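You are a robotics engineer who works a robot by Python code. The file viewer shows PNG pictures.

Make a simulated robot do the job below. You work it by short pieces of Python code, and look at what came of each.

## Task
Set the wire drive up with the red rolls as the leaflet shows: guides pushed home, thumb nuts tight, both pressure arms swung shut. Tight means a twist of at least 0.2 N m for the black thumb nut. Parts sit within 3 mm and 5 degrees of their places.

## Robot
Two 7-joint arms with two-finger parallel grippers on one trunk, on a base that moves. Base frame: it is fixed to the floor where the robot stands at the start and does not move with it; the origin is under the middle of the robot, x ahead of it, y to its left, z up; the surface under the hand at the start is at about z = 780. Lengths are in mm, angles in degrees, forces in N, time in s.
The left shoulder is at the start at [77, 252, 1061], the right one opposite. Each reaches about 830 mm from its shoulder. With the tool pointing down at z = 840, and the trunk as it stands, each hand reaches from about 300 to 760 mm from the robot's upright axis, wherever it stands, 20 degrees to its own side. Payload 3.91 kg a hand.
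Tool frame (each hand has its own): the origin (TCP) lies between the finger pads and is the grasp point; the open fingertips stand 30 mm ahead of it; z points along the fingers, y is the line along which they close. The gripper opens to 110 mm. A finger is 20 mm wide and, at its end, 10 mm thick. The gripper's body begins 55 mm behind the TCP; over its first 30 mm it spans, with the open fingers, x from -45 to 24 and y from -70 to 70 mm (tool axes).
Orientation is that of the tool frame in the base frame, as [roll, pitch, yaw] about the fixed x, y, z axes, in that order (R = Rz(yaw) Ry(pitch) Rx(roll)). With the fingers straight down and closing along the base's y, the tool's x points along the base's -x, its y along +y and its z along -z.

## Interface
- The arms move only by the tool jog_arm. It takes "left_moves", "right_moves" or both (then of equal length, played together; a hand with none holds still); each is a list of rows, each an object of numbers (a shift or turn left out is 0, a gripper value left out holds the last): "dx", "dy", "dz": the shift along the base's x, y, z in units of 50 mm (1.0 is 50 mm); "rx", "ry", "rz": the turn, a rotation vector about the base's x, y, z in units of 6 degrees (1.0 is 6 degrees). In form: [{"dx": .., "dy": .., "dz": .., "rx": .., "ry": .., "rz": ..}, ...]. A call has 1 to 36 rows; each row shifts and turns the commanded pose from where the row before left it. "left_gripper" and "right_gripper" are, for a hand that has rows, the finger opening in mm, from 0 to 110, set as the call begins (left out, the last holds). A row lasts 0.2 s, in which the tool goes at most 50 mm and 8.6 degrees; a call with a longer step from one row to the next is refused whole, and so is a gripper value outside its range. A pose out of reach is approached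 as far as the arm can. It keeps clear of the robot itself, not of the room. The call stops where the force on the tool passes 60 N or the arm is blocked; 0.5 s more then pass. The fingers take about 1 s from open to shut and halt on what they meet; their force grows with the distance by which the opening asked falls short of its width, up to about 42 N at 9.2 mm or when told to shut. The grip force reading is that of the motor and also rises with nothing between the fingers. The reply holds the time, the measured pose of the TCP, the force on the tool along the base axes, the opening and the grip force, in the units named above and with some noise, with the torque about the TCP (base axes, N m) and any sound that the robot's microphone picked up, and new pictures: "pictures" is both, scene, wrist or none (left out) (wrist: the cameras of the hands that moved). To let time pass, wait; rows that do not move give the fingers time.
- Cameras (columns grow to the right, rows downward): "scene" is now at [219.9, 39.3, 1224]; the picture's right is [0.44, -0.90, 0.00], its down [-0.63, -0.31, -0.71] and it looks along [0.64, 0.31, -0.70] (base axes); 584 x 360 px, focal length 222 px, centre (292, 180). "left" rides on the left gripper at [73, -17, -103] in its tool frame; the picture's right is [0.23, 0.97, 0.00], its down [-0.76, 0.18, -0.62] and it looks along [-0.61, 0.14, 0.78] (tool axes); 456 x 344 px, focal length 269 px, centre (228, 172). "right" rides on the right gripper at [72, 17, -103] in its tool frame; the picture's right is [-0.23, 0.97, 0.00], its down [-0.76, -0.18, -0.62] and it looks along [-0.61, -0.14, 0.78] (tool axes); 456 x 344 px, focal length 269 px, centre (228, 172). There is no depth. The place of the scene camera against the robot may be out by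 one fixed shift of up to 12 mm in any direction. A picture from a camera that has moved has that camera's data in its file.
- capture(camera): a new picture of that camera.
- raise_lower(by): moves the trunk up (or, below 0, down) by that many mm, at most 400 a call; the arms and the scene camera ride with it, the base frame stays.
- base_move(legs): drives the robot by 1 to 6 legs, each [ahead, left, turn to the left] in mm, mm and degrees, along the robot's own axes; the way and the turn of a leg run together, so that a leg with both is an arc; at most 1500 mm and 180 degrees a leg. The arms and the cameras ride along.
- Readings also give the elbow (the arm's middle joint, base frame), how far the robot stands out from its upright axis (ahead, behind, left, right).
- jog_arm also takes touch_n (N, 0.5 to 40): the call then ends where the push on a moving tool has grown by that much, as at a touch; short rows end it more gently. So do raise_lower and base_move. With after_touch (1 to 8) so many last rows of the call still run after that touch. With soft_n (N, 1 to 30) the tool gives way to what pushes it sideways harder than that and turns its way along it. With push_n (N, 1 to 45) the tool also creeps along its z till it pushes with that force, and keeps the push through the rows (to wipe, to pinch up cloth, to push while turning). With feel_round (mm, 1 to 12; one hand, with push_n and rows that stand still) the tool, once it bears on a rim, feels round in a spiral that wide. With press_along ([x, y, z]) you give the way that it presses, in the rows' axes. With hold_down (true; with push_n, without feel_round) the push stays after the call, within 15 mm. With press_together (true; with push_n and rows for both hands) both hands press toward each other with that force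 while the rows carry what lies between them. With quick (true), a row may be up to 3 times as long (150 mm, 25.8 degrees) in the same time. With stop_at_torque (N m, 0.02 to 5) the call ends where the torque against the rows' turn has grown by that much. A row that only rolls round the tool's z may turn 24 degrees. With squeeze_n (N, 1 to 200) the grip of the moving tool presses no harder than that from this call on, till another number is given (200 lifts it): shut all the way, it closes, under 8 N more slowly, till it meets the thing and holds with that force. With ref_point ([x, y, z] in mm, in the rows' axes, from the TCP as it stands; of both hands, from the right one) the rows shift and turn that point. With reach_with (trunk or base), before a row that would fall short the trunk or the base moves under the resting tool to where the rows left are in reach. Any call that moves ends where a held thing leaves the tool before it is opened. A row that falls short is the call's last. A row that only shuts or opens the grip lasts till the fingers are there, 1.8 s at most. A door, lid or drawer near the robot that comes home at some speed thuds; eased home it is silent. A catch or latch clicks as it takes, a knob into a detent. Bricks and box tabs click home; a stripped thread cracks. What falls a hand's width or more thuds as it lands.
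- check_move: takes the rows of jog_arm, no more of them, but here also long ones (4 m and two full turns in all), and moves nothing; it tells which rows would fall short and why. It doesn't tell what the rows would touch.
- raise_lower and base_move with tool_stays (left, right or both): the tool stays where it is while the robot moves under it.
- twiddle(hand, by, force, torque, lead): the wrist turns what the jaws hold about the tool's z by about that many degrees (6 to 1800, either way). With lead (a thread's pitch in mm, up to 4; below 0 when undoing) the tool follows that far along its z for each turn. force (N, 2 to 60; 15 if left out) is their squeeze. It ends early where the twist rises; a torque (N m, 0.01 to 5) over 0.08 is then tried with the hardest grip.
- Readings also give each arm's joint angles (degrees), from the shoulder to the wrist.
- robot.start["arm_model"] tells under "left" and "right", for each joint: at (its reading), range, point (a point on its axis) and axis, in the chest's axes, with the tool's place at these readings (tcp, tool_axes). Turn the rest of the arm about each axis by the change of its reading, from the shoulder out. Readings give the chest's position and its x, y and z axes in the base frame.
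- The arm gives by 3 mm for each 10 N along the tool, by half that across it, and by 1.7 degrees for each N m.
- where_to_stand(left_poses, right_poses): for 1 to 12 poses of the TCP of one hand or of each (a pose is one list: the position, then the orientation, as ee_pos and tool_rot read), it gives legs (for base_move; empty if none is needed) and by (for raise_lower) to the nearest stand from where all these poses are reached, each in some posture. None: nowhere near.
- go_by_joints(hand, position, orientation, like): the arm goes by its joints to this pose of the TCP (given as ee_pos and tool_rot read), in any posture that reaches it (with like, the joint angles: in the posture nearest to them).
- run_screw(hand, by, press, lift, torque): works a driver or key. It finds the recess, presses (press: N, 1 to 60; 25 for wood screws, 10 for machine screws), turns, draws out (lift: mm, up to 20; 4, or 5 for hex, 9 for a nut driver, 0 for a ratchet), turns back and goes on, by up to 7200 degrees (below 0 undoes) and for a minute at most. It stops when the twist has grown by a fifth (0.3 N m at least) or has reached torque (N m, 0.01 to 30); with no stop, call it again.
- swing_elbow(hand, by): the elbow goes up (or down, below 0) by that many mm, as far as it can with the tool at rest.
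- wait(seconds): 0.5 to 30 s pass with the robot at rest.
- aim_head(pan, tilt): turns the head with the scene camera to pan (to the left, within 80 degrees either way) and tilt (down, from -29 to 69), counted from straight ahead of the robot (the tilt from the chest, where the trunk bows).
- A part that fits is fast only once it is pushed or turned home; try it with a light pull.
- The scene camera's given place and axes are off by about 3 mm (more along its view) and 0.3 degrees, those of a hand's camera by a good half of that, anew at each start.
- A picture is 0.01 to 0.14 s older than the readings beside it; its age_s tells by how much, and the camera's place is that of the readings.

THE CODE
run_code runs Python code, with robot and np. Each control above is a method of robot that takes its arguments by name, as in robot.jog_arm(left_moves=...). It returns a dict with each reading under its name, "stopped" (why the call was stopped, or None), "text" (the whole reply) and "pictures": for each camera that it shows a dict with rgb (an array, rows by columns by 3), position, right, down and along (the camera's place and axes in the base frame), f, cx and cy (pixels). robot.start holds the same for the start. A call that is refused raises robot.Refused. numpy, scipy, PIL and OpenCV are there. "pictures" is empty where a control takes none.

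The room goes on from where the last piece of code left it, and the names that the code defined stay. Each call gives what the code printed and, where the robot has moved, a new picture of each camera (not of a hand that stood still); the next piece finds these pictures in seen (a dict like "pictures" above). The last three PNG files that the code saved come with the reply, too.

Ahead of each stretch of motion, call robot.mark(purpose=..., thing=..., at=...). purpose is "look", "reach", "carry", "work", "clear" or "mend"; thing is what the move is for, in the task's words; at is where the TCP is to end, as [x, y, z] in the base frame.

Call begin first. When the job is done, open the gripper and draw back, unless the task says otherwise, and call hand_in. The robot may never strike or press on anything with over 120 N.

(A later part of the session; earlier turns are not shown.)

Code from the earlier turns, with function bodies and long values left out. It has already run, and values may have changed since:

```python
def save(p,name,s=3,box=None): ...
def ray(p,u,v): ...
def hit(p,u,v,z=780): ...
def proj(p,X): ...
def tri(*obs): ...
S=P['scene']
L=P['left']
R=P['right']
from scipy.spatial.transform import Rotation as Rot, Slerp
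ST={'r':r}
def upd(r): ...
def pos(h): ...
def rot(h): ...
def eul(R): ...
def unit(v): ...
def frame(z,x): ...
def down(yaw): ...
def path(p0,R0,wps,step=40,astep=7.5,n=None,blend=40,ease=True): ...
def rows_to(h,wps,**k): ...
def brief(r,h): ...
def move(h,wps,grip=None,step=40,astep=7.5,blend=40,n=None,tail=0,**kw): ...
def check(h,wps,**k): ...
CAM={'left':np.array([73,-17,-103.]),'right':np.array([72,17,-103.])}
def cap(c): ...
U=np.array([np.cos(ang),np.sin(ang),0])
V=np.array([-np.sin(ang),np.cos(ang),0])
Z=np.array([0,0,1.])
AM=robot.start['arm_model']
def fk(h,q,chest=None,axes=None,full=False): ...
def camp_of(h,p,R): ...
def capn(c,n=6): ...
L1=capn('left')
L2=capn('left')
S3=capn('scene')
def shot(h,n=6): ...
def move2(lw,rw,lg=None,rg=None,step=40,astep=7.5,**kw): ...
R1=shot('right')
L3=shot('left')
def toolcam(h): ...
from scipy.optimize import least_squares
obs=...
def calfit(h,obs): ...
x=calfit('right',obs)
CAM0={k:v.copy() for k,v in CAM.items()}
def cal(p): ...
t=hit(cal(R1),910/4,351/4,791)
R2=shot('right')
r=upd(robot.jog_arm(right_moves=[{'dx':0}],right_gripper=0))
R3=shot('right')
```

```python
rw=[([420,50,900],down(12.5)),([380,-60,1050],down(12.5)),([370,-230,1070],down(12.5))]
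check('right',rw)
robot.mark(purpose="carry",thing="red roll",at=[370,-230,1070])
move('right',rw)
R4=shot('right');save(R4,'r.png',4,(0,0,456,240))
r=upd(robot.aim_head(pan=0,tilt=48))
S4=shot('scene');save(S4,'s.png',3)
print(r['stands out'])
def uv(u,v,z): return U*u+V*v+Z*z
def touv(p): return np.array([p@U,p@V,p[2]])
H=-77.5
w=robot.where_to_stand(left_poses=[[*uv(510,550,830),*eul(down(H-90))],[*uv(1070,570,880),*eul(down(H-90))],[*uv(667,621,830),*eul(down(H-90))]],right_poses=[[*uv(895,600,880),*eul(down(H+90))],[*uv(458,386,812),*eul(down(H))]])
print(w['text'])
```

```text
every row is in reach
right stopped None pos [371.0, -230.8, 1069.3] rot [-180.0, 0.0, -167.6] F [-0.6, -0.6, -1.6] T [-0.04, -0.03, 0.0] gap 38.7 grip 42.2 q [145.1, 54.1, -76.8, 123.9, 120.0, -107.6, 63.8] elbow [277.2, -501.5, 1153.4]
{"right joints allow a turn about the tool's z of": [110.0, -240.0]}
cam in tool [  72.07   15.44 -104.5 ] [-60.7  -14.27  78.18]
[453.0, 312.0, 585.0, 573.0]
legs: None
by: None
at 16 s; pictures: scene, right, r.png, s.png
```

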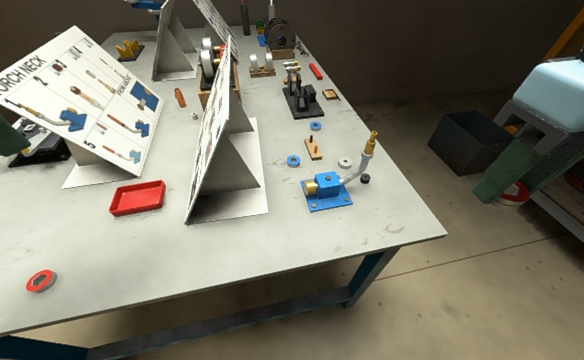

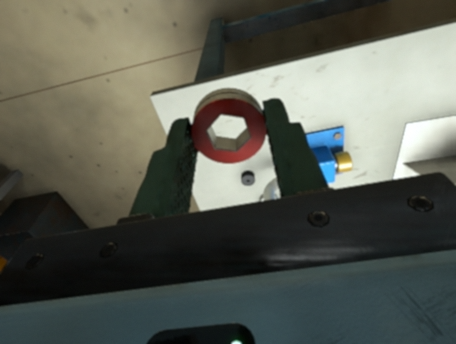

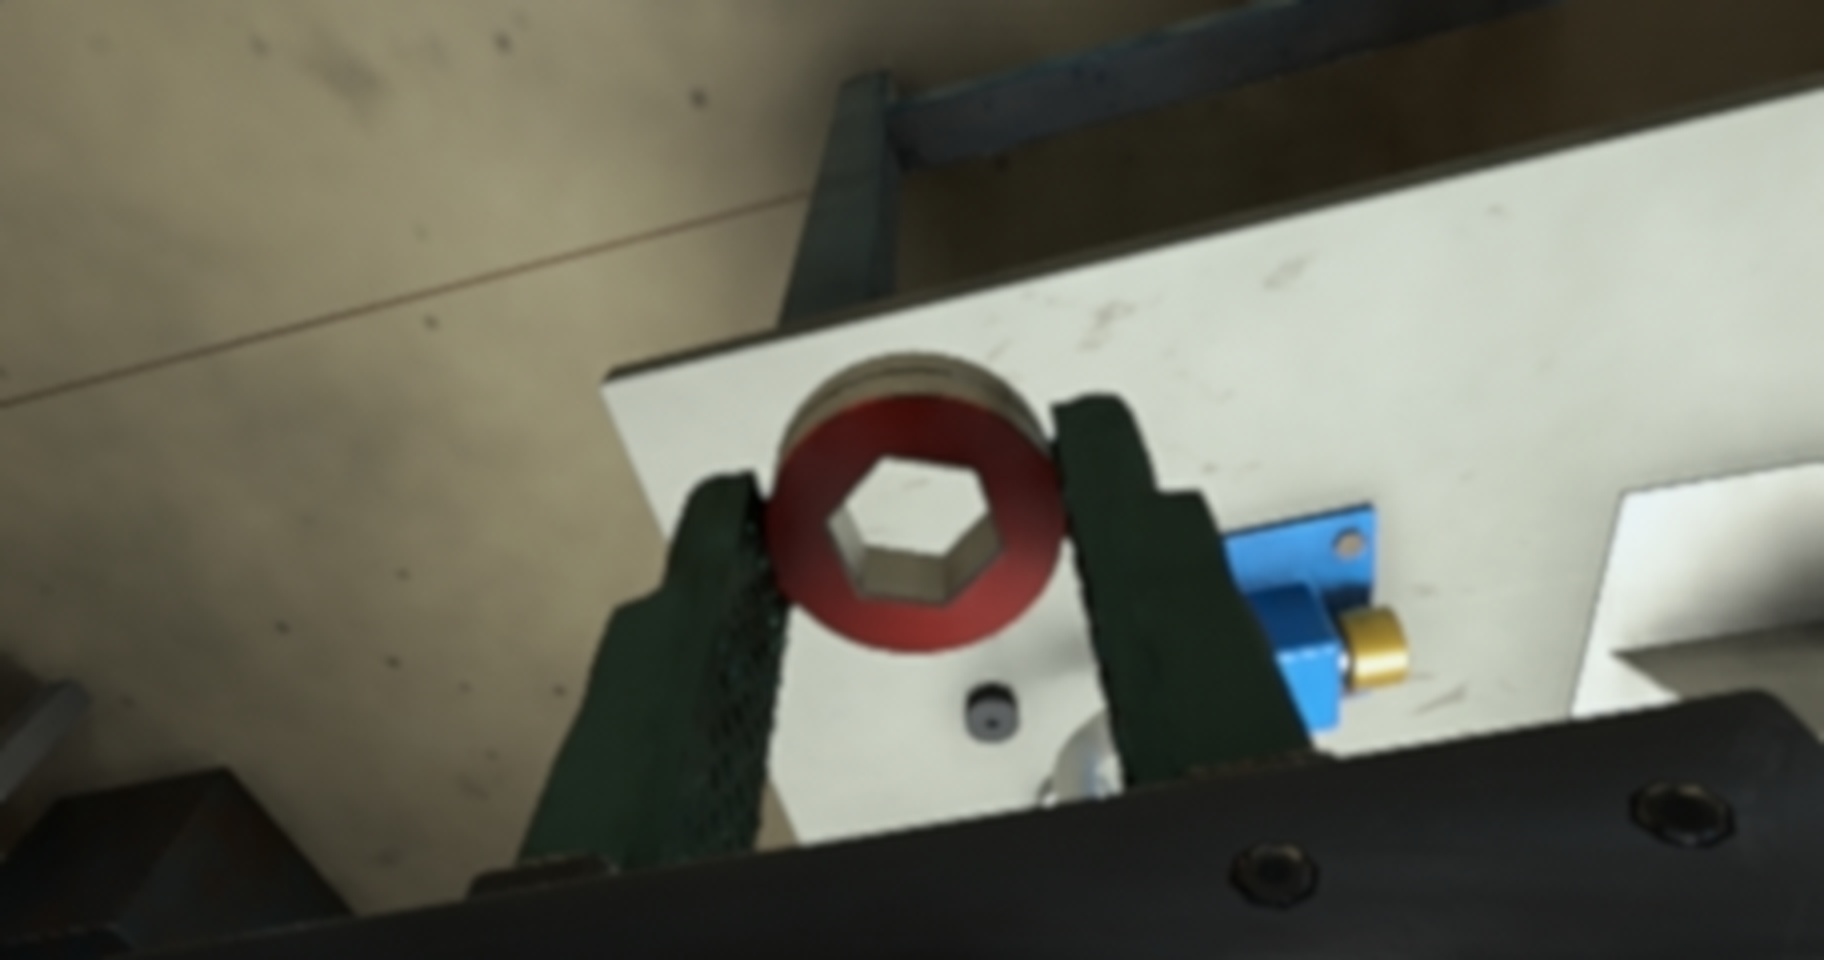

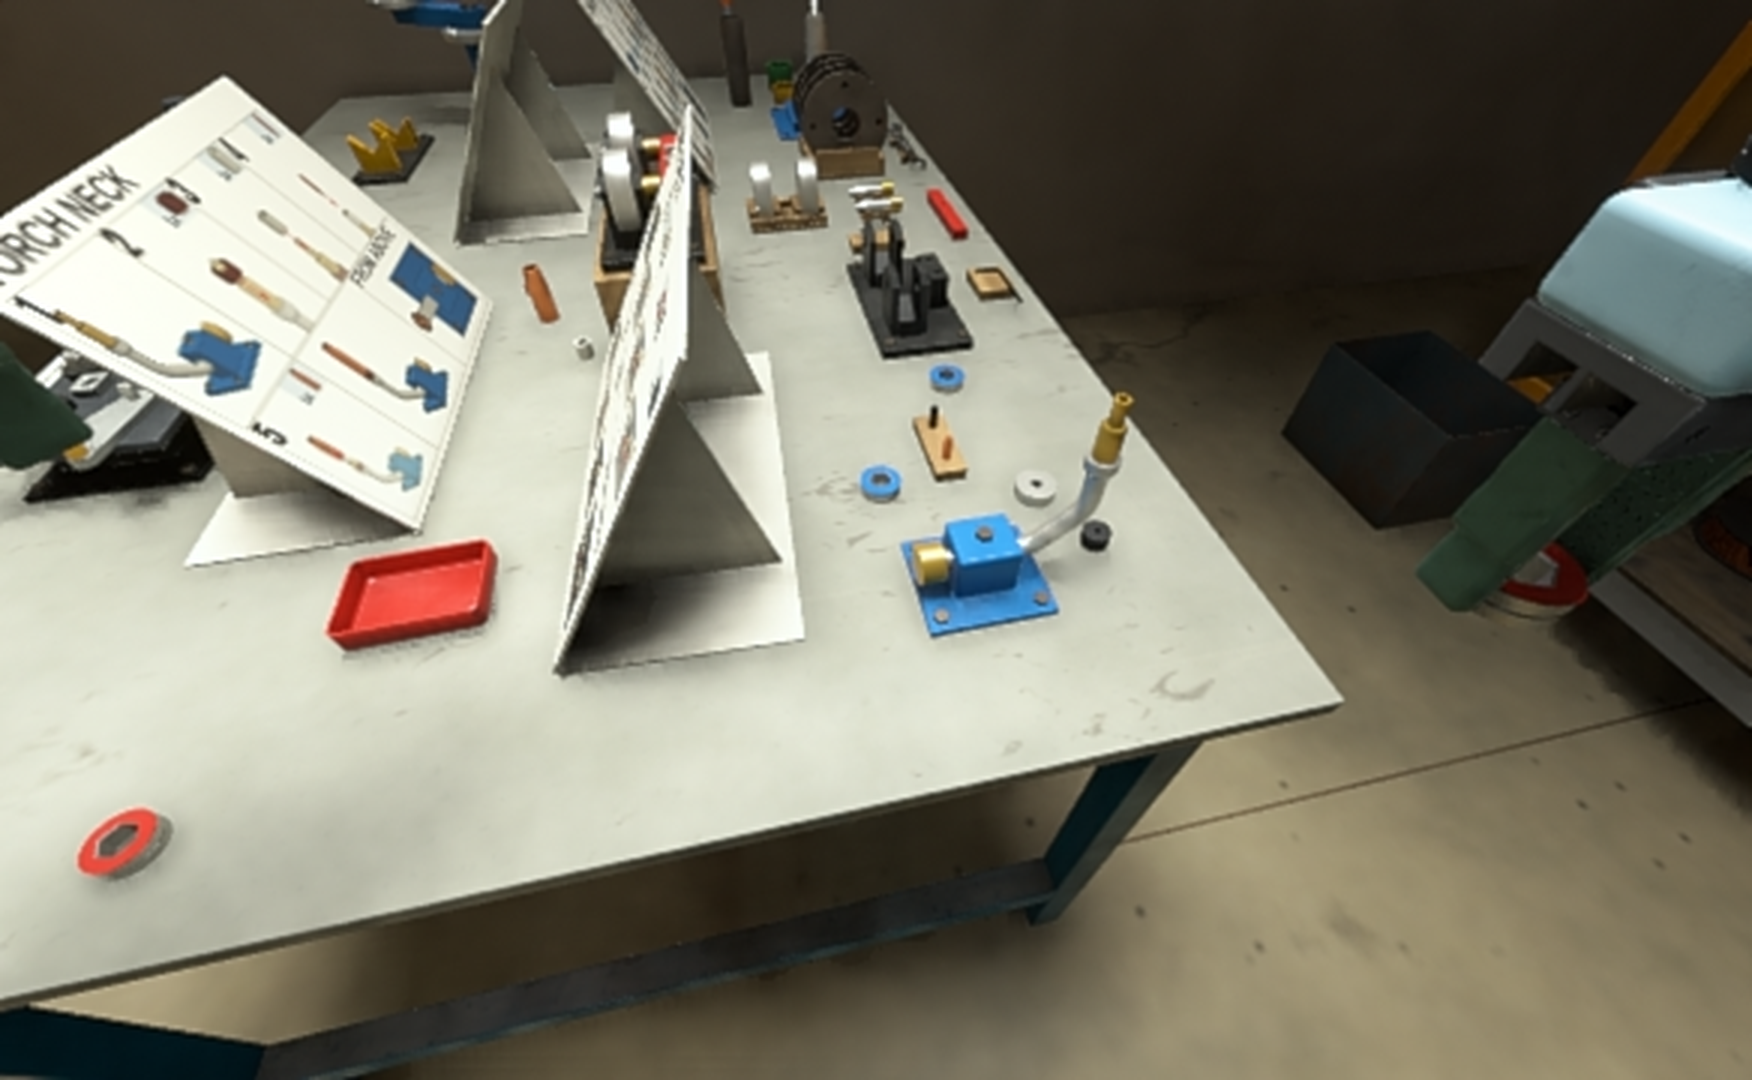

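```python
def chest_at(x,y,hd):
    Rz=Rot.from_euler('z',hd,degrees=True).as_matrix()
    return np.array([x,y,0])+Rz@np.array([59.5,0,1071.5]),(Rz@np.array([[0.8453,0,-0.5343],[0,1,0],[0.5343,0,0.8453]]).T).T
def ik(h,p,R,stand=None,q0=None):
    c,a=chest_at(*stand) if stand is not None else (None,None)
    rg=np.array(AM[h]['range']);q0=np.clip(q0 if q0 is not None else ST['r'][h+'_joint angles'],rg[:,0]+3,rg[:,1]-3)
    def res(q):
        P_,A=fk(h,q,c,a)
        return np.concatenate([P_-p,200*(Rot.from_matrix(A)*R.inv()).as_rotvec(),0.005*(q-q0)])
    o=least_squares(res,q0,bounds=(rg[:,0]+2,rg[:,1]-2),max_nfev=60)
    return o.x.round(),round(float(np.linalg.norm(o.fun[:6])),1),fk(h,o.x,c,a,True)[2][3]
for su,sv in [(680,1070),(640,1050)]:
    s=(*uv(su,sv,0)[:2],H);print(su,sv)
    for h,p,yw in [('left',(525,550,830),-90),('left',(1100,570,880),-90),('left',(667,621,830),-90),('left',(458,386,812),-45),('right',(895,600,880),90),('right',(975,600,880),90),('right',(458,386,812),0),('right',(530,590,812),0)]:
        q,e,el=ik(h,uv(*p),down(H+yw),s);print(h,p,q,e,touv(el).round())
print('nutB',tri((S4,1097/3,531/3),(R4,992/4,722/4)))
print('whiteB',tri((S4,1036/3,484/3),(R,508/3,588/3)))
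print('necktip',tri((S4,1124/3,398/3),(S,1500/3,575/3)))
```

```text
680 1070
left (525, 550, 830) [-64. 145.  86. 115.  78. -50.  -8.] 216.0 [1098.  706. 1027.]
left (1100, 570, 880) [-20. 117.  42. 101. 104. -74. -61.] 0.0 [1218.  845. 1147.]
left (667, 621, 830) [-64. 145.  88. 119.  81. -70.  -5.] 95.9 [1098.  706. 1028.]
left (458, 386, 812) [-64. 145.  85. 103.  76. -38.  28.] 319.5 [1098.  706. 1026.]
right (895, 600, 880) [124. -21. -90.  58.  91. -87. -11.] 17.8 [ 575.  694. 1068.]
right (975, 600, 880) [123. -21. -90.  61.  89. -76.  -7.] 74.2 [ 575.  694. 1063.]
right (458, 386, 812) [118.  20. -93.  47.  90. -84.  27.] 0.0 [ 344.  671. 1034.]
right (530, 590, 812) [119.  38. -96. 109.  85. -84.  72.] 0.0 [ 249.  712. 1039.]
640 1050
left (525, 550, 830) [-64. 145.  87. 116.  79. -55.  -7.] 181.0 [1058.  686. 1027.]
left (1100, 570, 880) [-16. 111.  39. 101. 102. -77. -66.] 0.0 [1196.  856. 1135.]
left (667, 621, 830) [-64. 145.  89. 121.  82. -76.  -4.] 64.1 [1058.  686. 1028.]
left (458, 386, 812) [-64. 145.  85. 103.  77. -41.  27.] 281.4 [1058.  686. 1026.]
right (895, 600, 880) [123. -21. -90.  63.  90. -82.  -6.] 42.5 [ 535.  674. 1067.]
right (975, 600, 880) [122. -21. -90.  65.  88. -71.  -4.] 100.4 [ 535.  674. 1060.]
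right (458, 386, 812) [119.  20. -95.  55.  91. -83.  36.] 0.0 [ 304.  651. 1040.]
right (530, 590, 812) [118.  32. -95. 111.  84. -84.  79.] 0.0 [ 236.  677. 1037.]
nutB (array([ 631.41, -197.72,  780.37]), [0.8411203323525115, 0.8411203323524441])
whiteB (array([ 673.68, -148.02,  799.91]), [2.576296629550617, 2.576296629550517])
necktip (array([ 622.31, -178.35,  929.8 ]), [0.2665935193430083, 0.26659351934293823])
at 16 s; pictures: none, as the robot has not moved
```

```python
robot.mark(purpose="reach",thing="inlet guide",at=uv(525,550,830).tolist())
a=380*np.radians(77.5)
r=upd(robot.base_move(legs=[[V[0]*705,V[1]*705,0],[V[0]*a,V[1]*a,-77.5]]))
print(r['text']);print(touv(np.array([*r['robot x, y, heading'][:2],0])))
S5=shot('scene');save(S5,'s.png',3)
L5=shot('left');save(L5,'l.png',4,(0,0,456,240))
```

```text
time_s: 27.1
left_ee_pos: [438.9, 802.5, 1128.9]
left_tool_rot: [179.8, -0.1, 72.6]
left_contact_force: [0.4, 0.3, 0.2]
left_ft_torque: [-0.01, -0.02, 0.0]
left_finger_gap: 109.9
left_grasp_force: 0.0
left_joint angles: [8.9, 126.3, 53.7, 110.1, 129.8, -98.9, 16.9]
left_elbow: [588.2, 1066.0, 1256.4]
right_ee_pos: [-86.5, 714.2, 1069.4]
right_tool_rot: [-179.9, 0.0, 115.2]
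right_contact_force: [0.4, 0.1, -1.1]
right_ft_torque: [0.01, -0.01, 0.0]
right_finger_gap: 38.7
right_grasp_force: 42.2
right_joint angles: [145.1, 54.0, -76.8, 123.9, 119.9, -107.6, 63.9]
right_elbow: [-377.0, 746.0, 1152.1]
trunk travel left (down, up): [-324.0, 190.0]
robot x, y, heading: [53.7, 1126.3, -77.1]
stands out: [453.0, 312.0, 585.0, 573.0]
chest position: [69.0, 1068.2, 1072.8]
chest axes: [[0.1884, -0.8241, -0.5343], [0.9748, 0.223, -0.0002], [0.1193, -0.5208, 0.8453]]
head pan, tilt: [0.0, 48.1]
cut short: leg 2
[ 296.2  1087.98    0.  ]
cam in tool [  73.13  -16.31 -104.63] [-60.77  14.19  78.14]
at 27 s; pictures: scene, right, left, s.png, l.png
```

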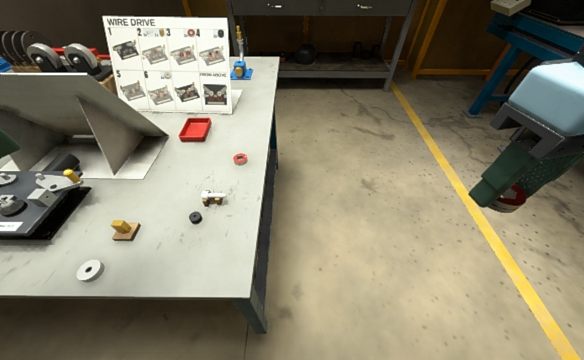

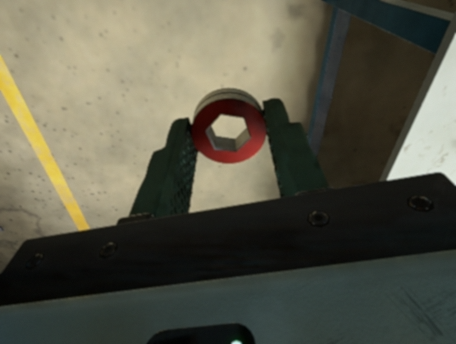

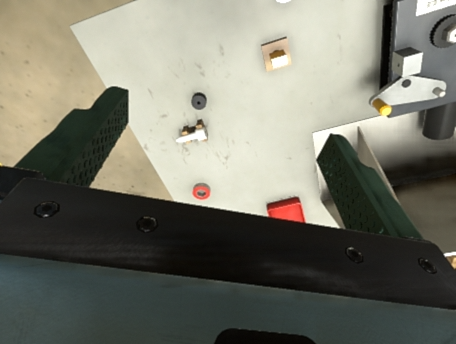

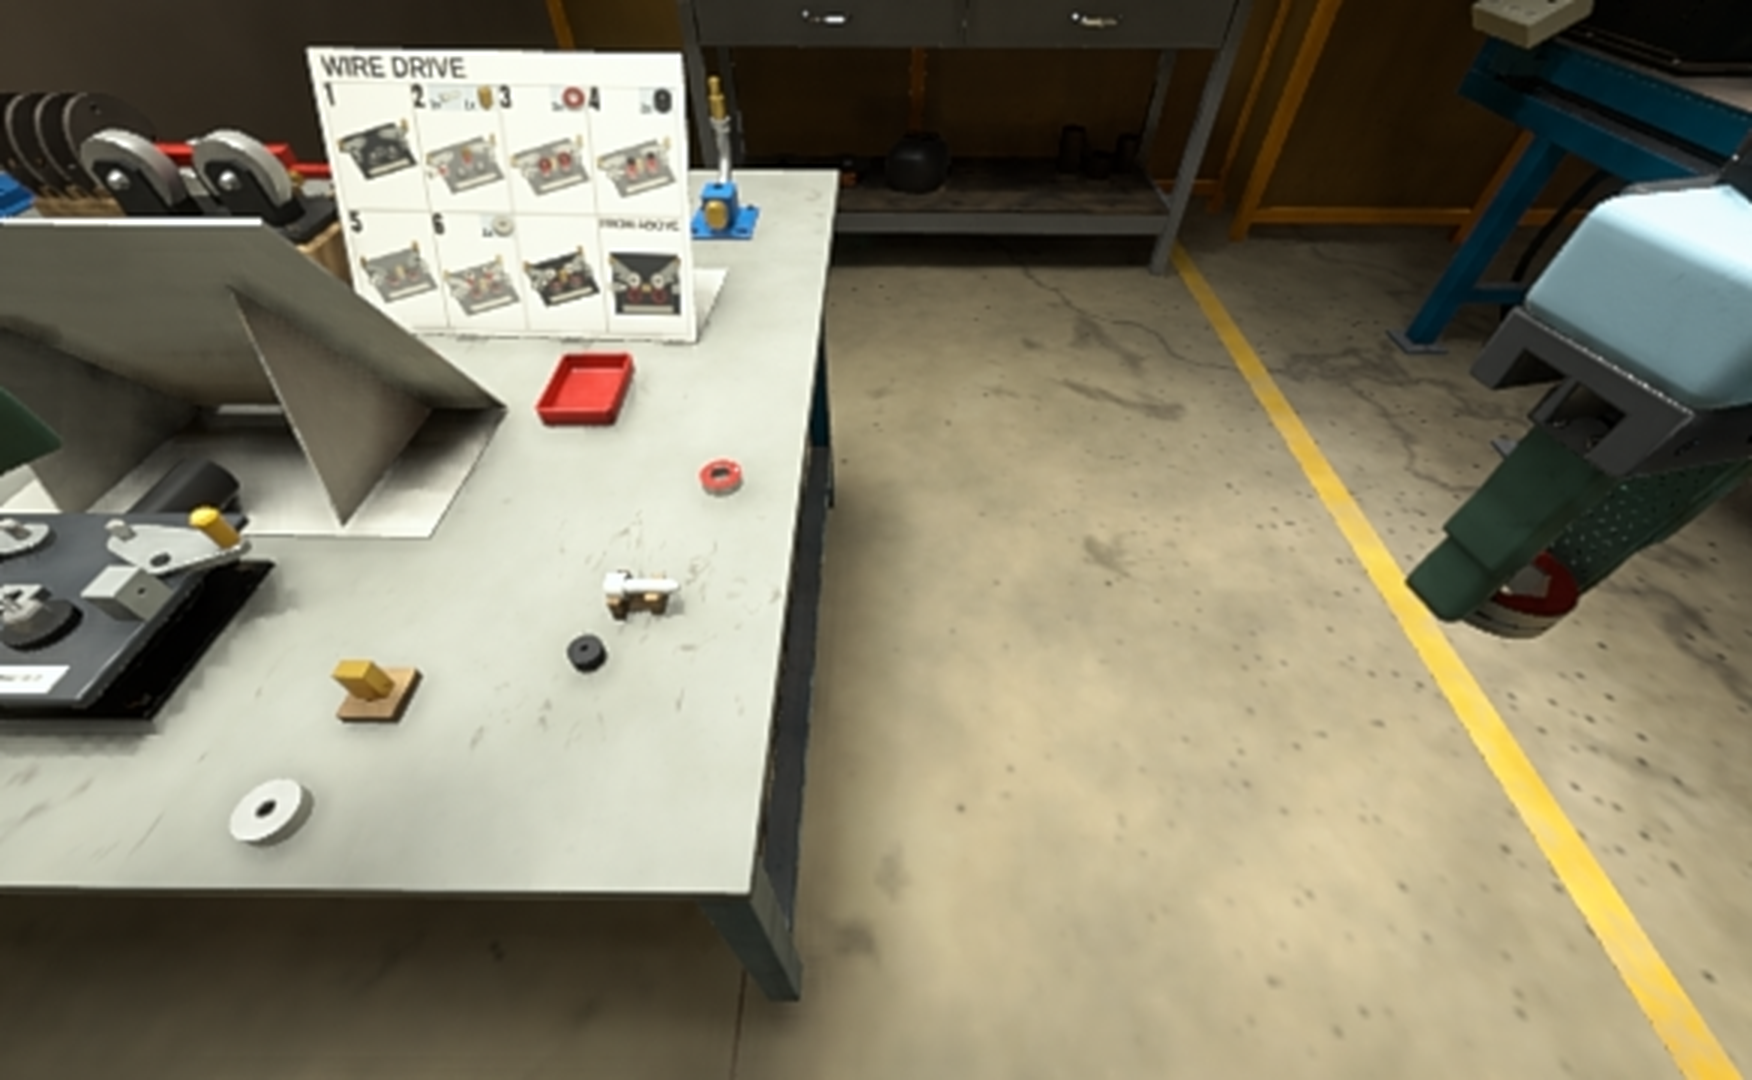

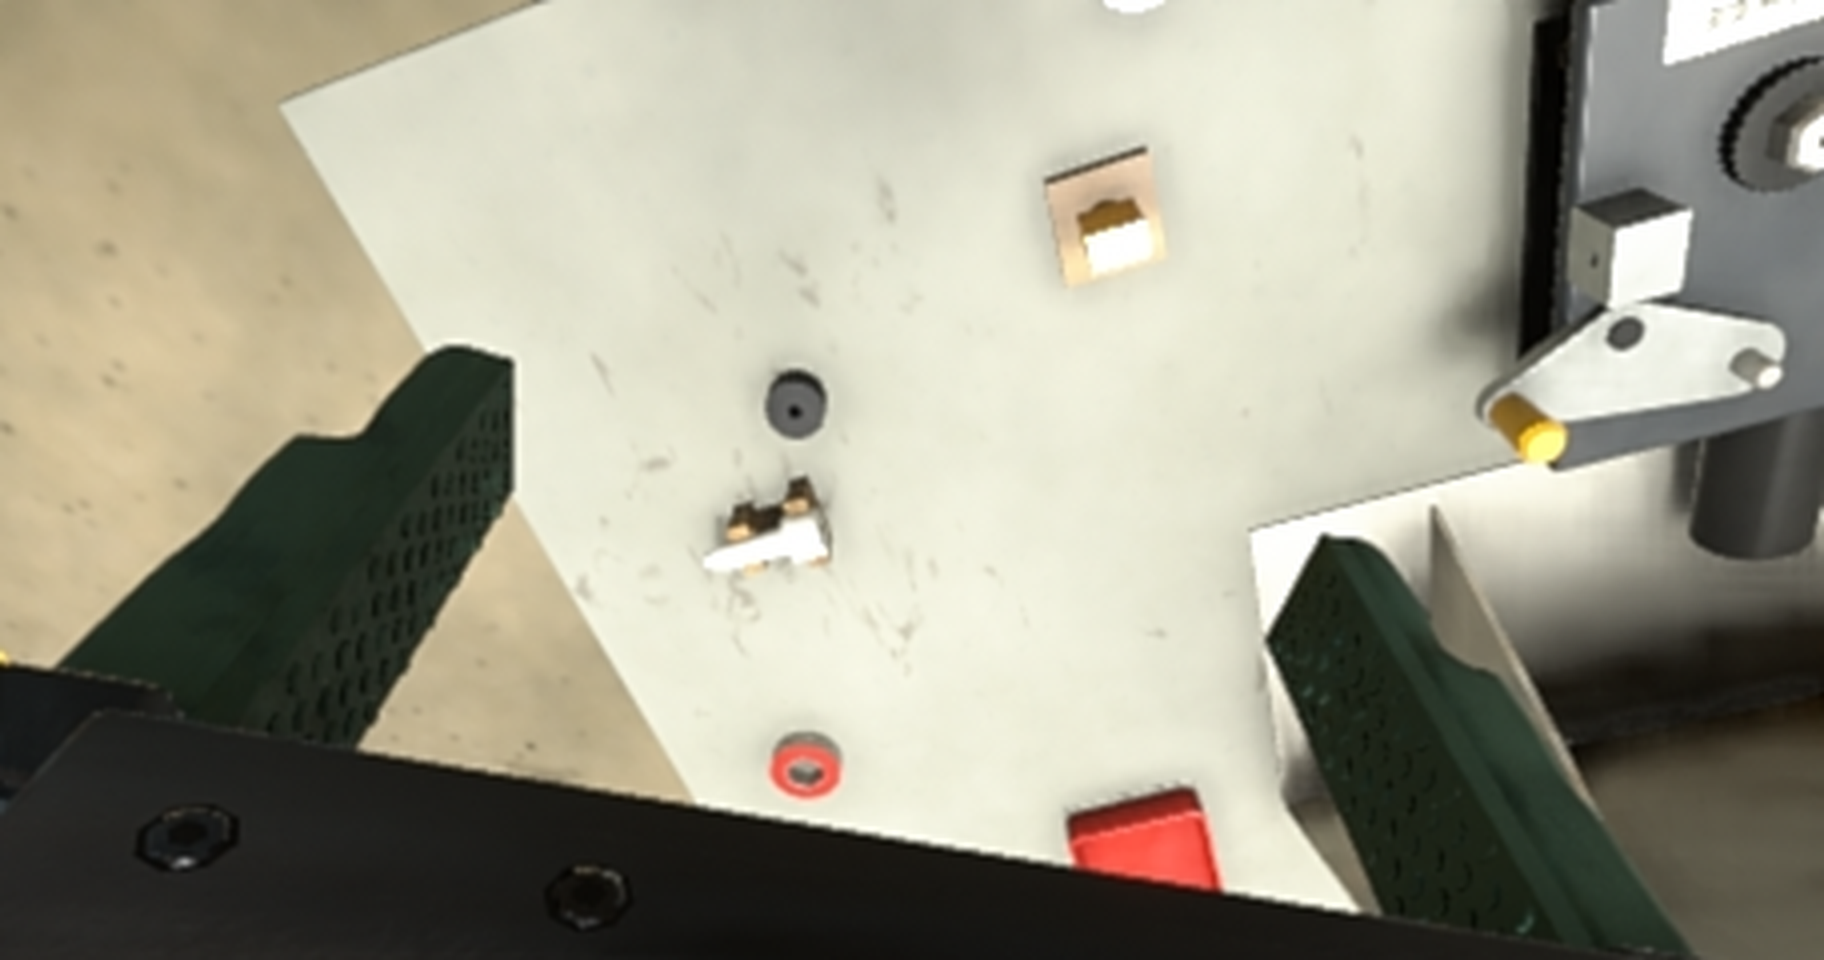

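```python
print(r['stopped'],r.get('cut short'))
obsL=[(109.9,10,-1,513/4,362/4),(109.9,-10,-1,513/4,493/4),(109.9,10,1,1325/4,535/4),(109.9,-10,1,1266/4,638/4)]
def res(x):
    c=toolcam('left');c['position']=x[:3]
    return np.concatenate([proj(c,[xx*.93,s*(g/2+1.09),30])-[u,v] for g,xx,s,u,v in obsL])
o=least_squares(res,CAM0['left']);print(o.x,o.fun)
def T(*a):
    X,e=tri(*a);return touv(X).round(1),np.round(e,1)
print('nutA',T((L5,795/4,411/4),(L,1220/3,292/3),(S5,584/3,649/3)))
print('tip',T((L5,704/4,564/4),(L,1178/3,182/3),(S5,679/3,586/3)))
print('redA',T((L5,805/4,770/4),(L,887/3,155/3),(S5,720/3,473/3)))
print('corner',touv(hit(L5,280/4,104/4)),touv(hit(S5,750/3,890/3)),touv(hit(S5,0,887/3)),touv(hit(L5,545/4,0)))
print('brass top',T((L5,1119/4,250/4),(L,1203/3,517/3),(S5,352/3,668/3)))
print('knob top',T((L5,1544/4,441/4),(S5,205/3,515/3),(S3,290+92.5,150+24.3)))
print('pivot',T((L5,1625/4,333/4),(S5,162/3,559/3)))
print('pin top',T((L5,1768/4,375/4),(S5,115/3,524/3)))
save(S5,'s.png',16,(180,175,250,230))
save(L,'l0.png',16,(355,50,425,110))
save(L5,'l.png',16,(160,85,230,155))
```

```text
None leg 2
[  72.42  -18.73 -102.59] [ 0.07  0.03 -0.   -0.81 -0.38  0.39  0.33  0.44]
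nutA (array([520. , 589.3, 794.4]), array([3. , 1.1, 2.3]))
tip (array([456.8, 535.7, 804.9]), array([3.7, 0.4, 3.5]))
redA (array([450.5, 387.5, 790.2]), array([4. , 1.1, 3.8]))
corner [375.32 751.4  780.  ] [375.78 751.56 780.  ] [828.13 753.16 780.  ] [486.86 752.29 780.  ]
brass top (array([662.1, 624. , 821.9]), array([3.1, 1.8, 2.7]))
knob top (array([792.6, 527.8, 870. ]), array([4.1, 1.7, 3. ]))
pivot (array([840. , 540.8, 835.2]), array([0., 0.]))
pin top (array([888.2, 513.6, 844.9]), array([0.4, 0.4]))
at 27 s; pictures: s.png, l0.png, l.png
```

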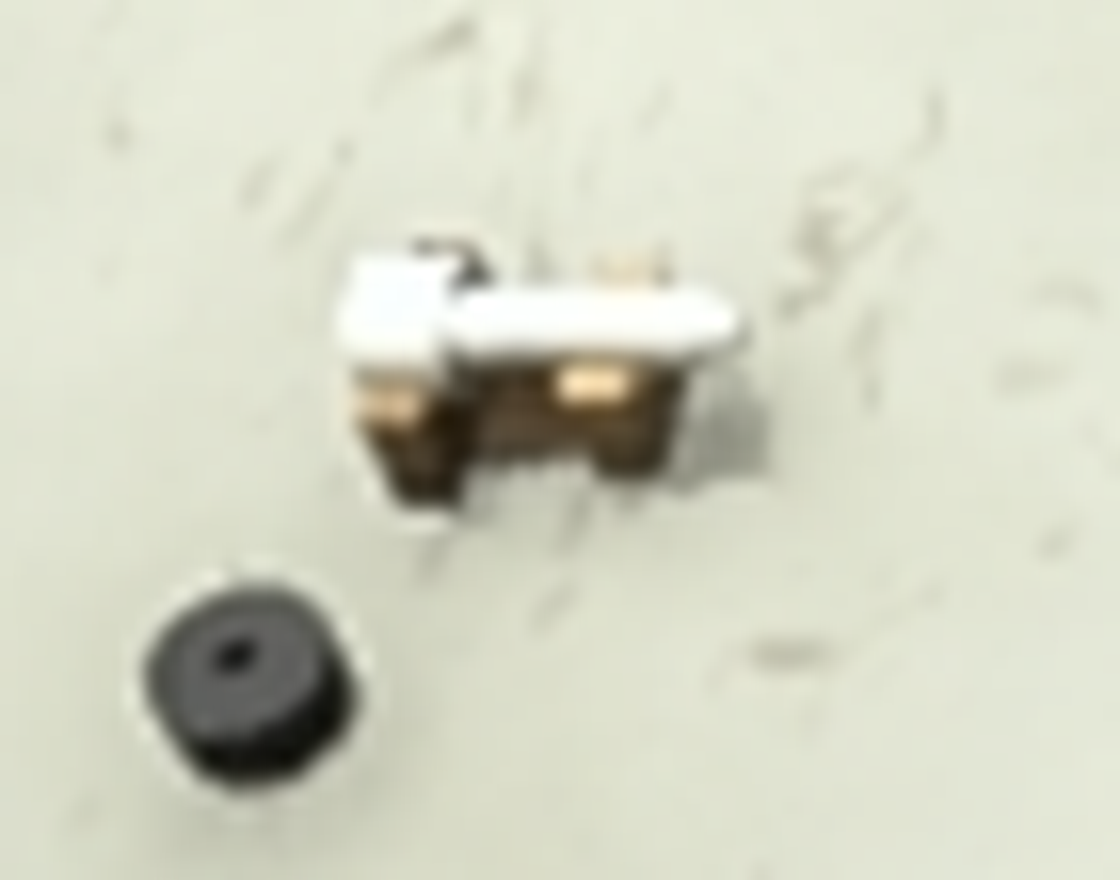

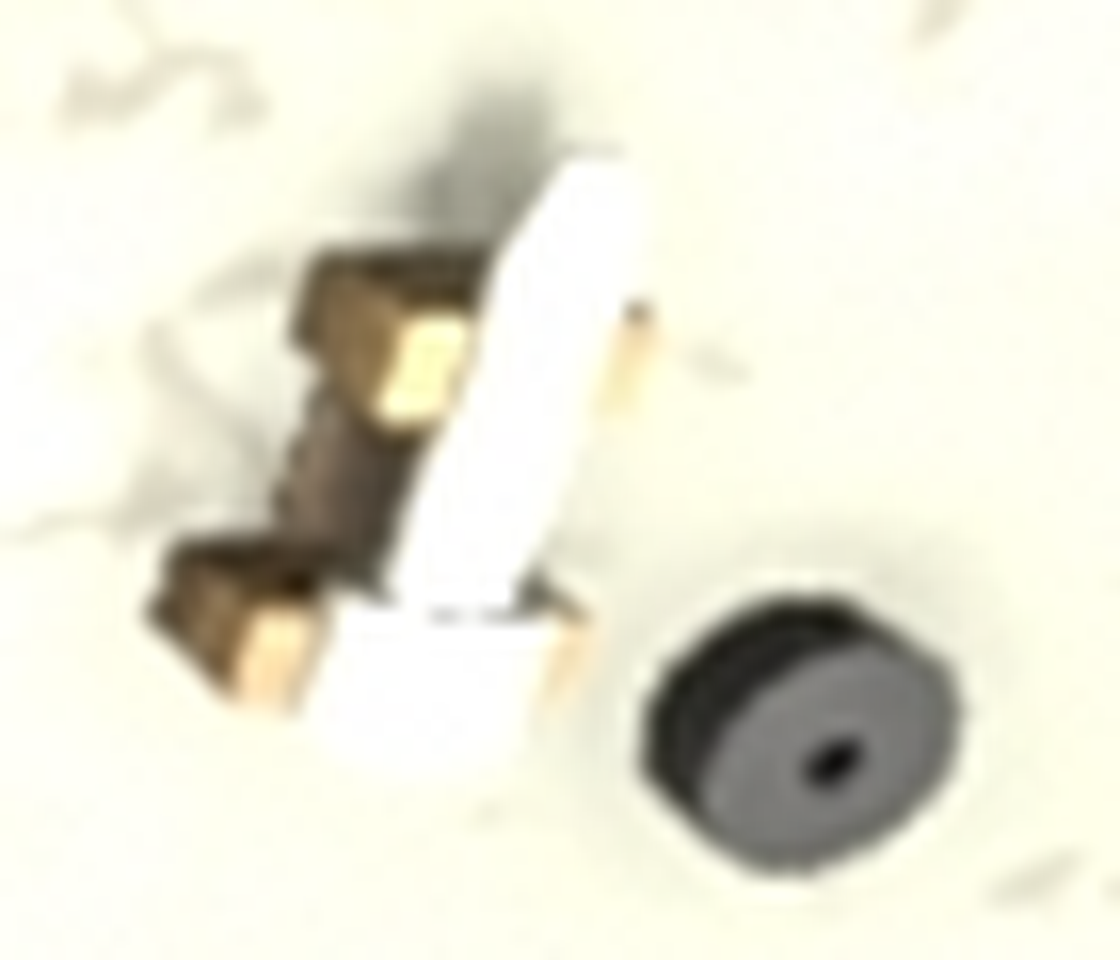

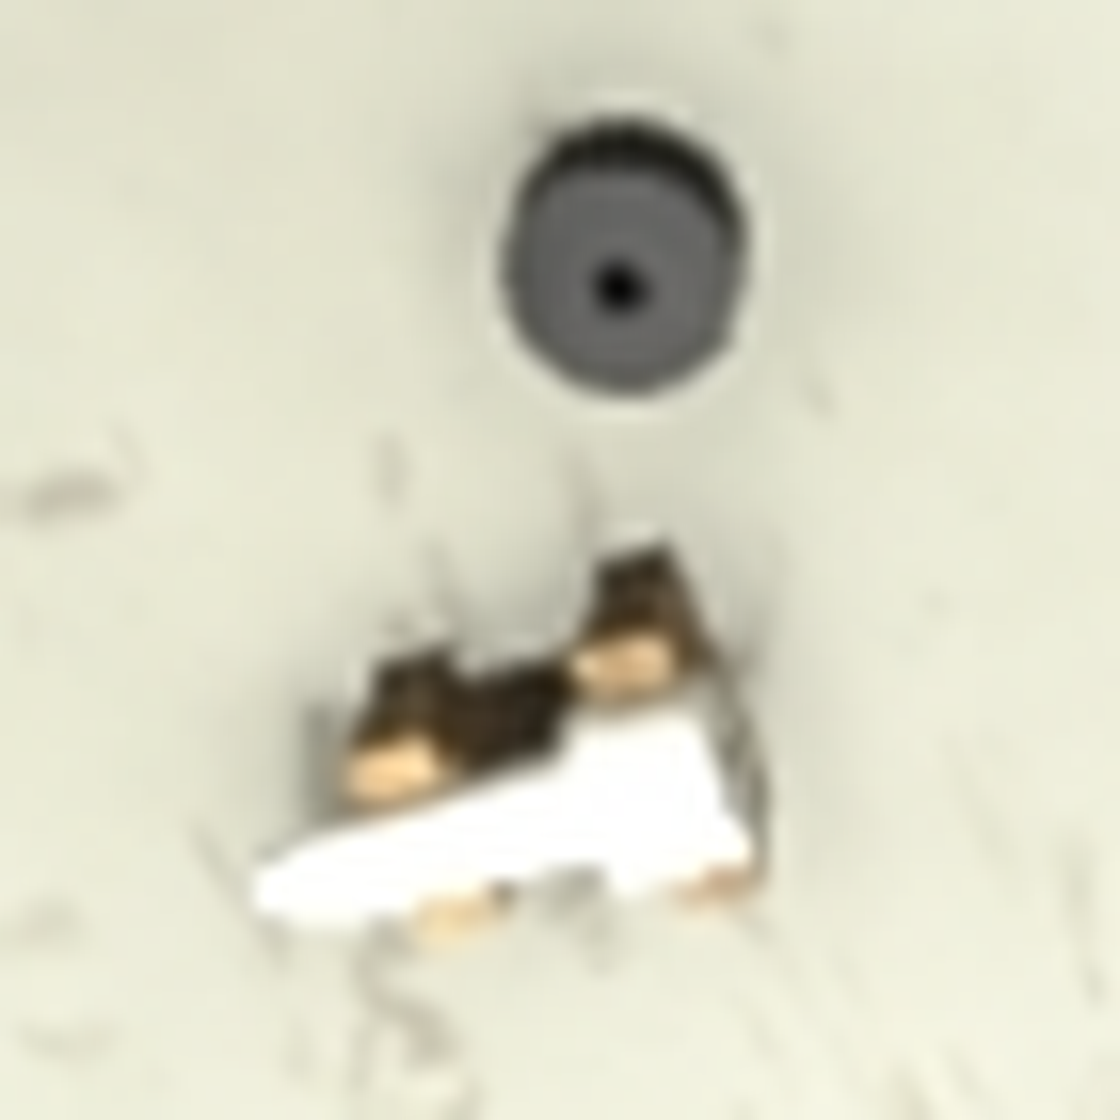

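```python
CAM['left']=o.x.copy()
RG=down(H-90)
w=[(uv(509,538,880),RG)]
check('left',w)
robot.mark(purpose="reach",thing="inlet guide",at=uv(509,538,833).tolist())
move('left',w,grip=40)
L6=shot('left');save(L6,'l.png',8,(140,20,320,170))
S6=shot('scene');save(S6,'s.png',6,(0,130,260,300))
print(touv(pos('left')))
```

```text
every row is in reach
left stopped None pos [379.5, 635.6, 879.9] rot [179.9, -0.1, 12.4] F [-0.4, 0.0, 1.4] T [0.02, 0.01, -0.04] gap 40.2 grip 0.1 q [-37.4, 143.6, 62.7, 95.6, 105.1, -74.1, -37.2] elbow [549.7, 883.8, 1147.1]
{"left joints allow a turn about the tool's z of": [130.0, -210.0]}
cam in tool [  74.47  -17.78 -105.1 ] [-60.57  14.36  78.26]
[508.07 538.39 879.9 ]
at 29 s; pictures: scene, left, l.png, s.png
```

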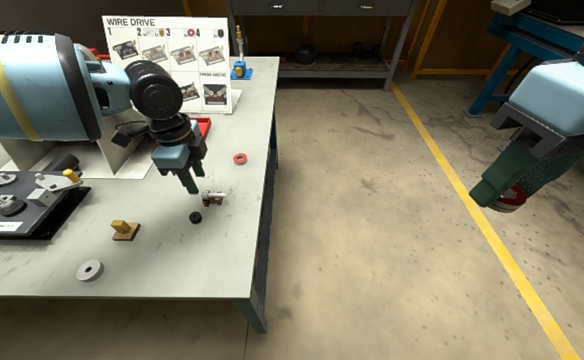

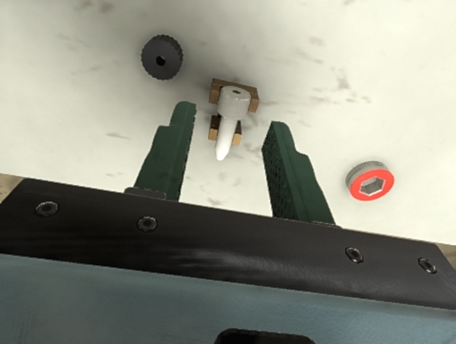

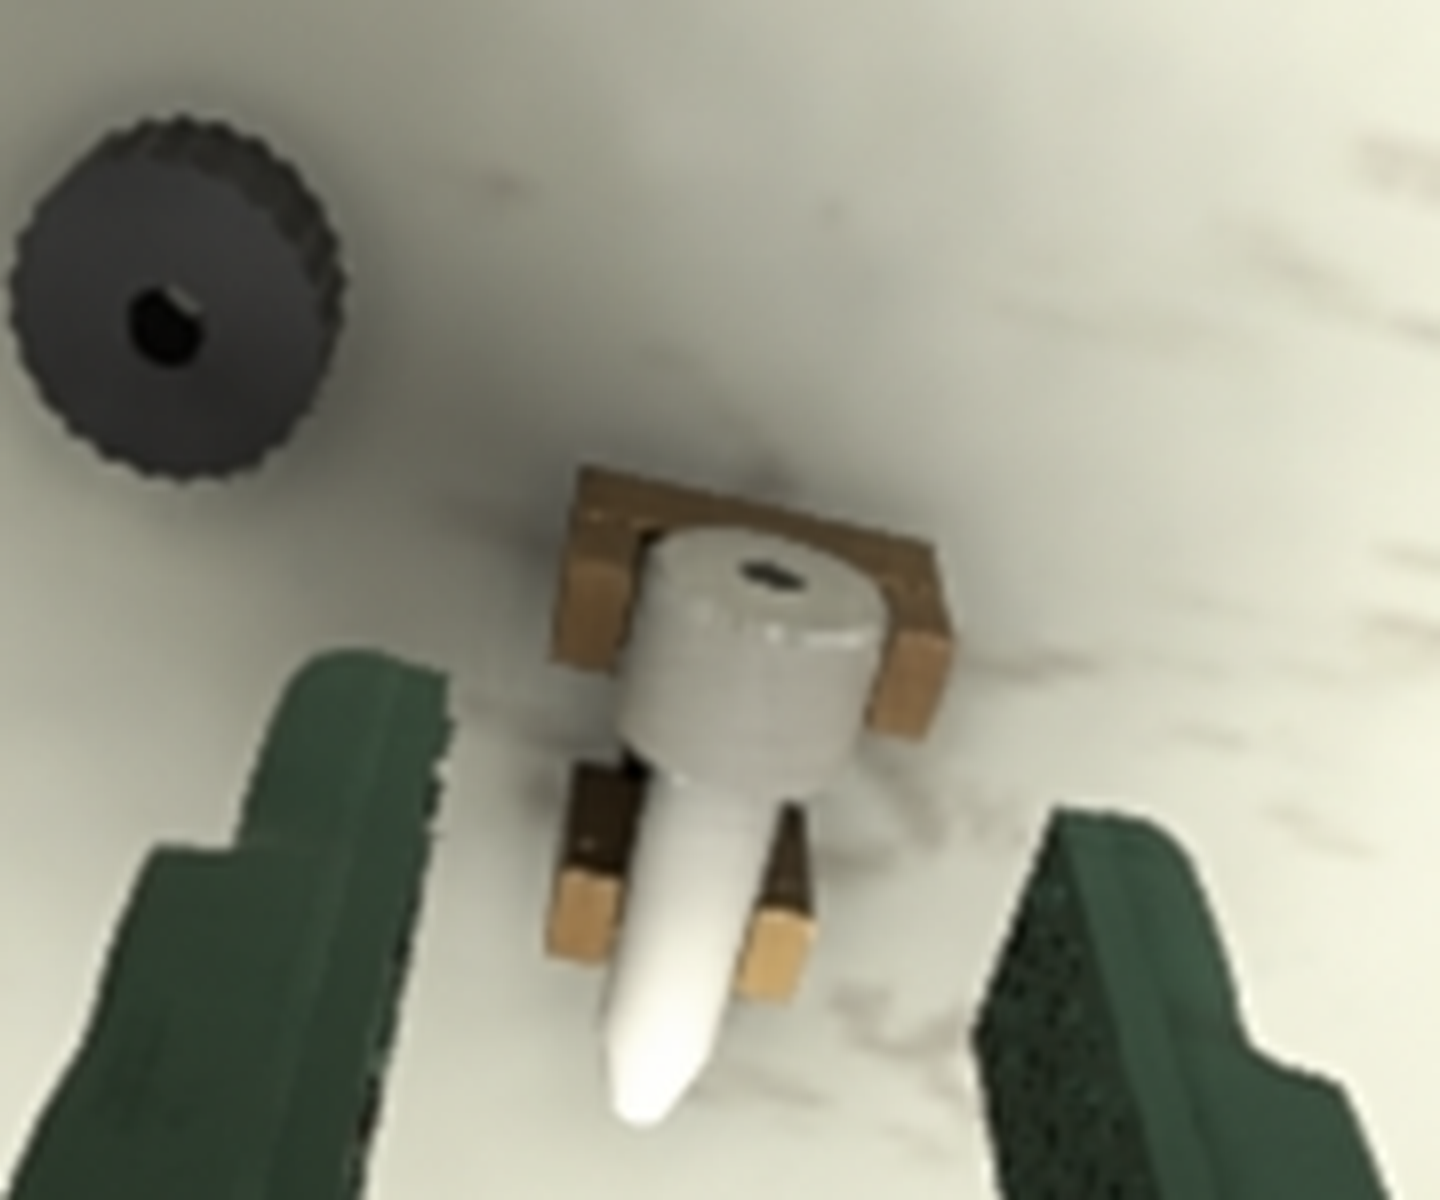

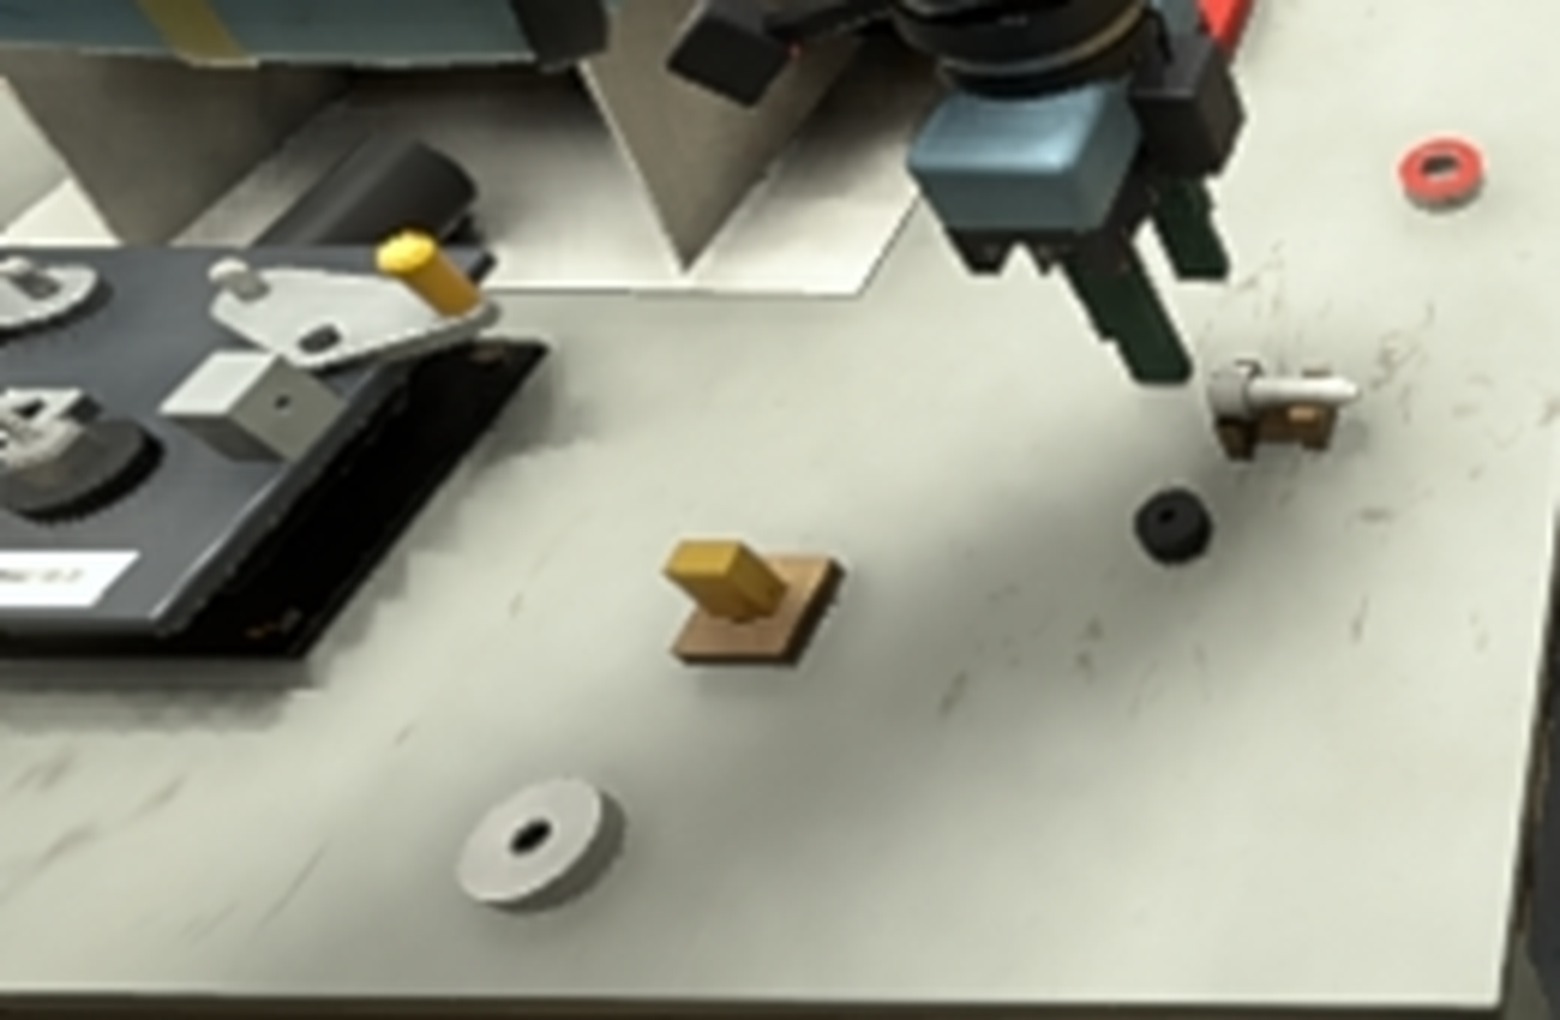

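```python
def cr(box,s): return lambda x,y:(box[0]+x/s,box[1]+y/s)
c6=cr((140,20),8)
obsL+= [(40.2,10,-1,*c6(447,677)),(40.2,10,1,*c6(1057,808)),(40.2,-10,1,*c6(970,1035))]
o=least_squares(res,CAM0['left']);print(o.x,o.fun);calfit('left',obsL)
CAM['left']=o.x.copy()
def hu(p,a,z): return touv(hit(p,*a,z)).round(1)
def hplane(p,a,n,d):
    o_,d_=ray(p,*a);return touv(o_+d_*(d-o_@n)/(d_@n)).round(1)
C=cal(L6)
A=hu(C,c6(580,466),780);B=hu(C,c6(935,545),780);print(A,B)
a=hplane(C,c6(570,558),U,A[0]);b=hplane(C,c6(953,640),U,B[0]);print('cheek top',a,b)
zc=(a[2]+b[2])/2
for q in [(552,660),(925,742),(631,572),(897,628),(557,865),(815,920),(546,950),(793,1003)]: print(hu(C,c6(*q),zc))
c5=cr((160,85),16);cs=cr((180,175),16)
print('tip',T((C,*c6(640,1120)),(cal(L5),*c5(255,890))),T((C,*c6(640,1120)),(S5,*cs(742,320))))
print('cheek',T((C,*c6(592,615)),(cal(L5),*c5(625,660))),T((C,*c6(592,615)),(S5,*cs(390,402))))
print('cheek2',T((C,*c6(582,915)),(cal(L5),*c5(392,768))),T((C,*c6(582,915)),(S5,*cs(593,382))))
print('base corner',T((C,*c6(580,466)),(cal(L5),*c5(668,540))),T((C,*c6(580,466)),(S5,*cs(398,510))))
print('nut',T((C,*c6(166,326)),(cal(L5),*c5(620,288))),T((C,*c6(166,326)),(S5,*cs(233,657))))
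for z in (804,806,808): print(z,'rear',hu(C,c6(772,575),z),hu(C,c6(650,550),z),hu(C,c6(890,608),z),'front',hu(C,c6(618,720),z),hu(C,c6(846,770),z),'tip',hu(C,c6(640,1120),z))
```

```text
[  72.43  -18.59 -102.71] [-0.14 -0.09 -0.19 -0.94 -0.68  0.27  0.06  0.31  0.07  0.4   0.18  0.47
  0.75 -0.42]
[  72.23  -18.54 -102.22    0.88   -0.05] [-0.09 -0.41 -0.15 -0.46 -0.52  0.01 -0.13  0.7   0.4   0.15  0.08  0.14
  0.4  -0.05]
[508.6 552.  780. ] [508.8 517.1 780. ]
cheek top [508.6 551.9 802.6] [508.8 517.4 802.4]
[499.  551.7 802.5]
[498.9 517.  802.5]
[508.5 546.5 802.5]
[508.8 522.6 802.5]
[478.8 547.4 802.5]
[478.5 522.  802.5]
[469.4 546.7 802.5]
[468.8 521.7 802.5]
tip (array([454.6, 534.2, 806.7]), array([0.3, 0.3])) (array([455.5, 536.3, 805.2]), array([2.9, 2.9]))
cheek (array([505.6, 549.3, 805.3]), array([0.4, 0.4])) (array([505. , 550.5, 801.8]), array([1.9, 1.9]))
cheek2 (array([475.8, 544.3, 805.5]), array([0., 0.])) (array([475.9, 546.2, 802.4]), array([2.6, 2.6]))
base corner (array([510.3, 552.1, 784.2]), array([0.2, 0.2])) (array([509.6, 553.5, 778.9]), array([2., 2.]))
nut (array([518.9, 588. , 797.9]), array([0.3, 0.3])) (array([518.6, 589.8, 794.2]), array([1.7, 1.7]))
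804 rear [511.6 534.7 804. ] [511.4 545.4 804. ] [511. 524. 804.] front [495.4 544.9 804. ] [495.3 523.6 804. ] tip [452.5 533.7 804. ]
806 rear [512.4 534.9 806. ] [512.1 545.5 806. ] [511.8 524.4 806. ] front [496.4 545.  806. ] [496.2 524.  806. ] tip [453.9 534.  806. ]
808 rear [513.1 535.2 808. ] [512.9 545.6 808. ] [512.6 524.7 808. ] front [497.3 545.1 808. ] [497.2 524.4 808. ] tip [455.3 534.2 808. ]
at 29 s; pictures: none, as the robot has not moved
```

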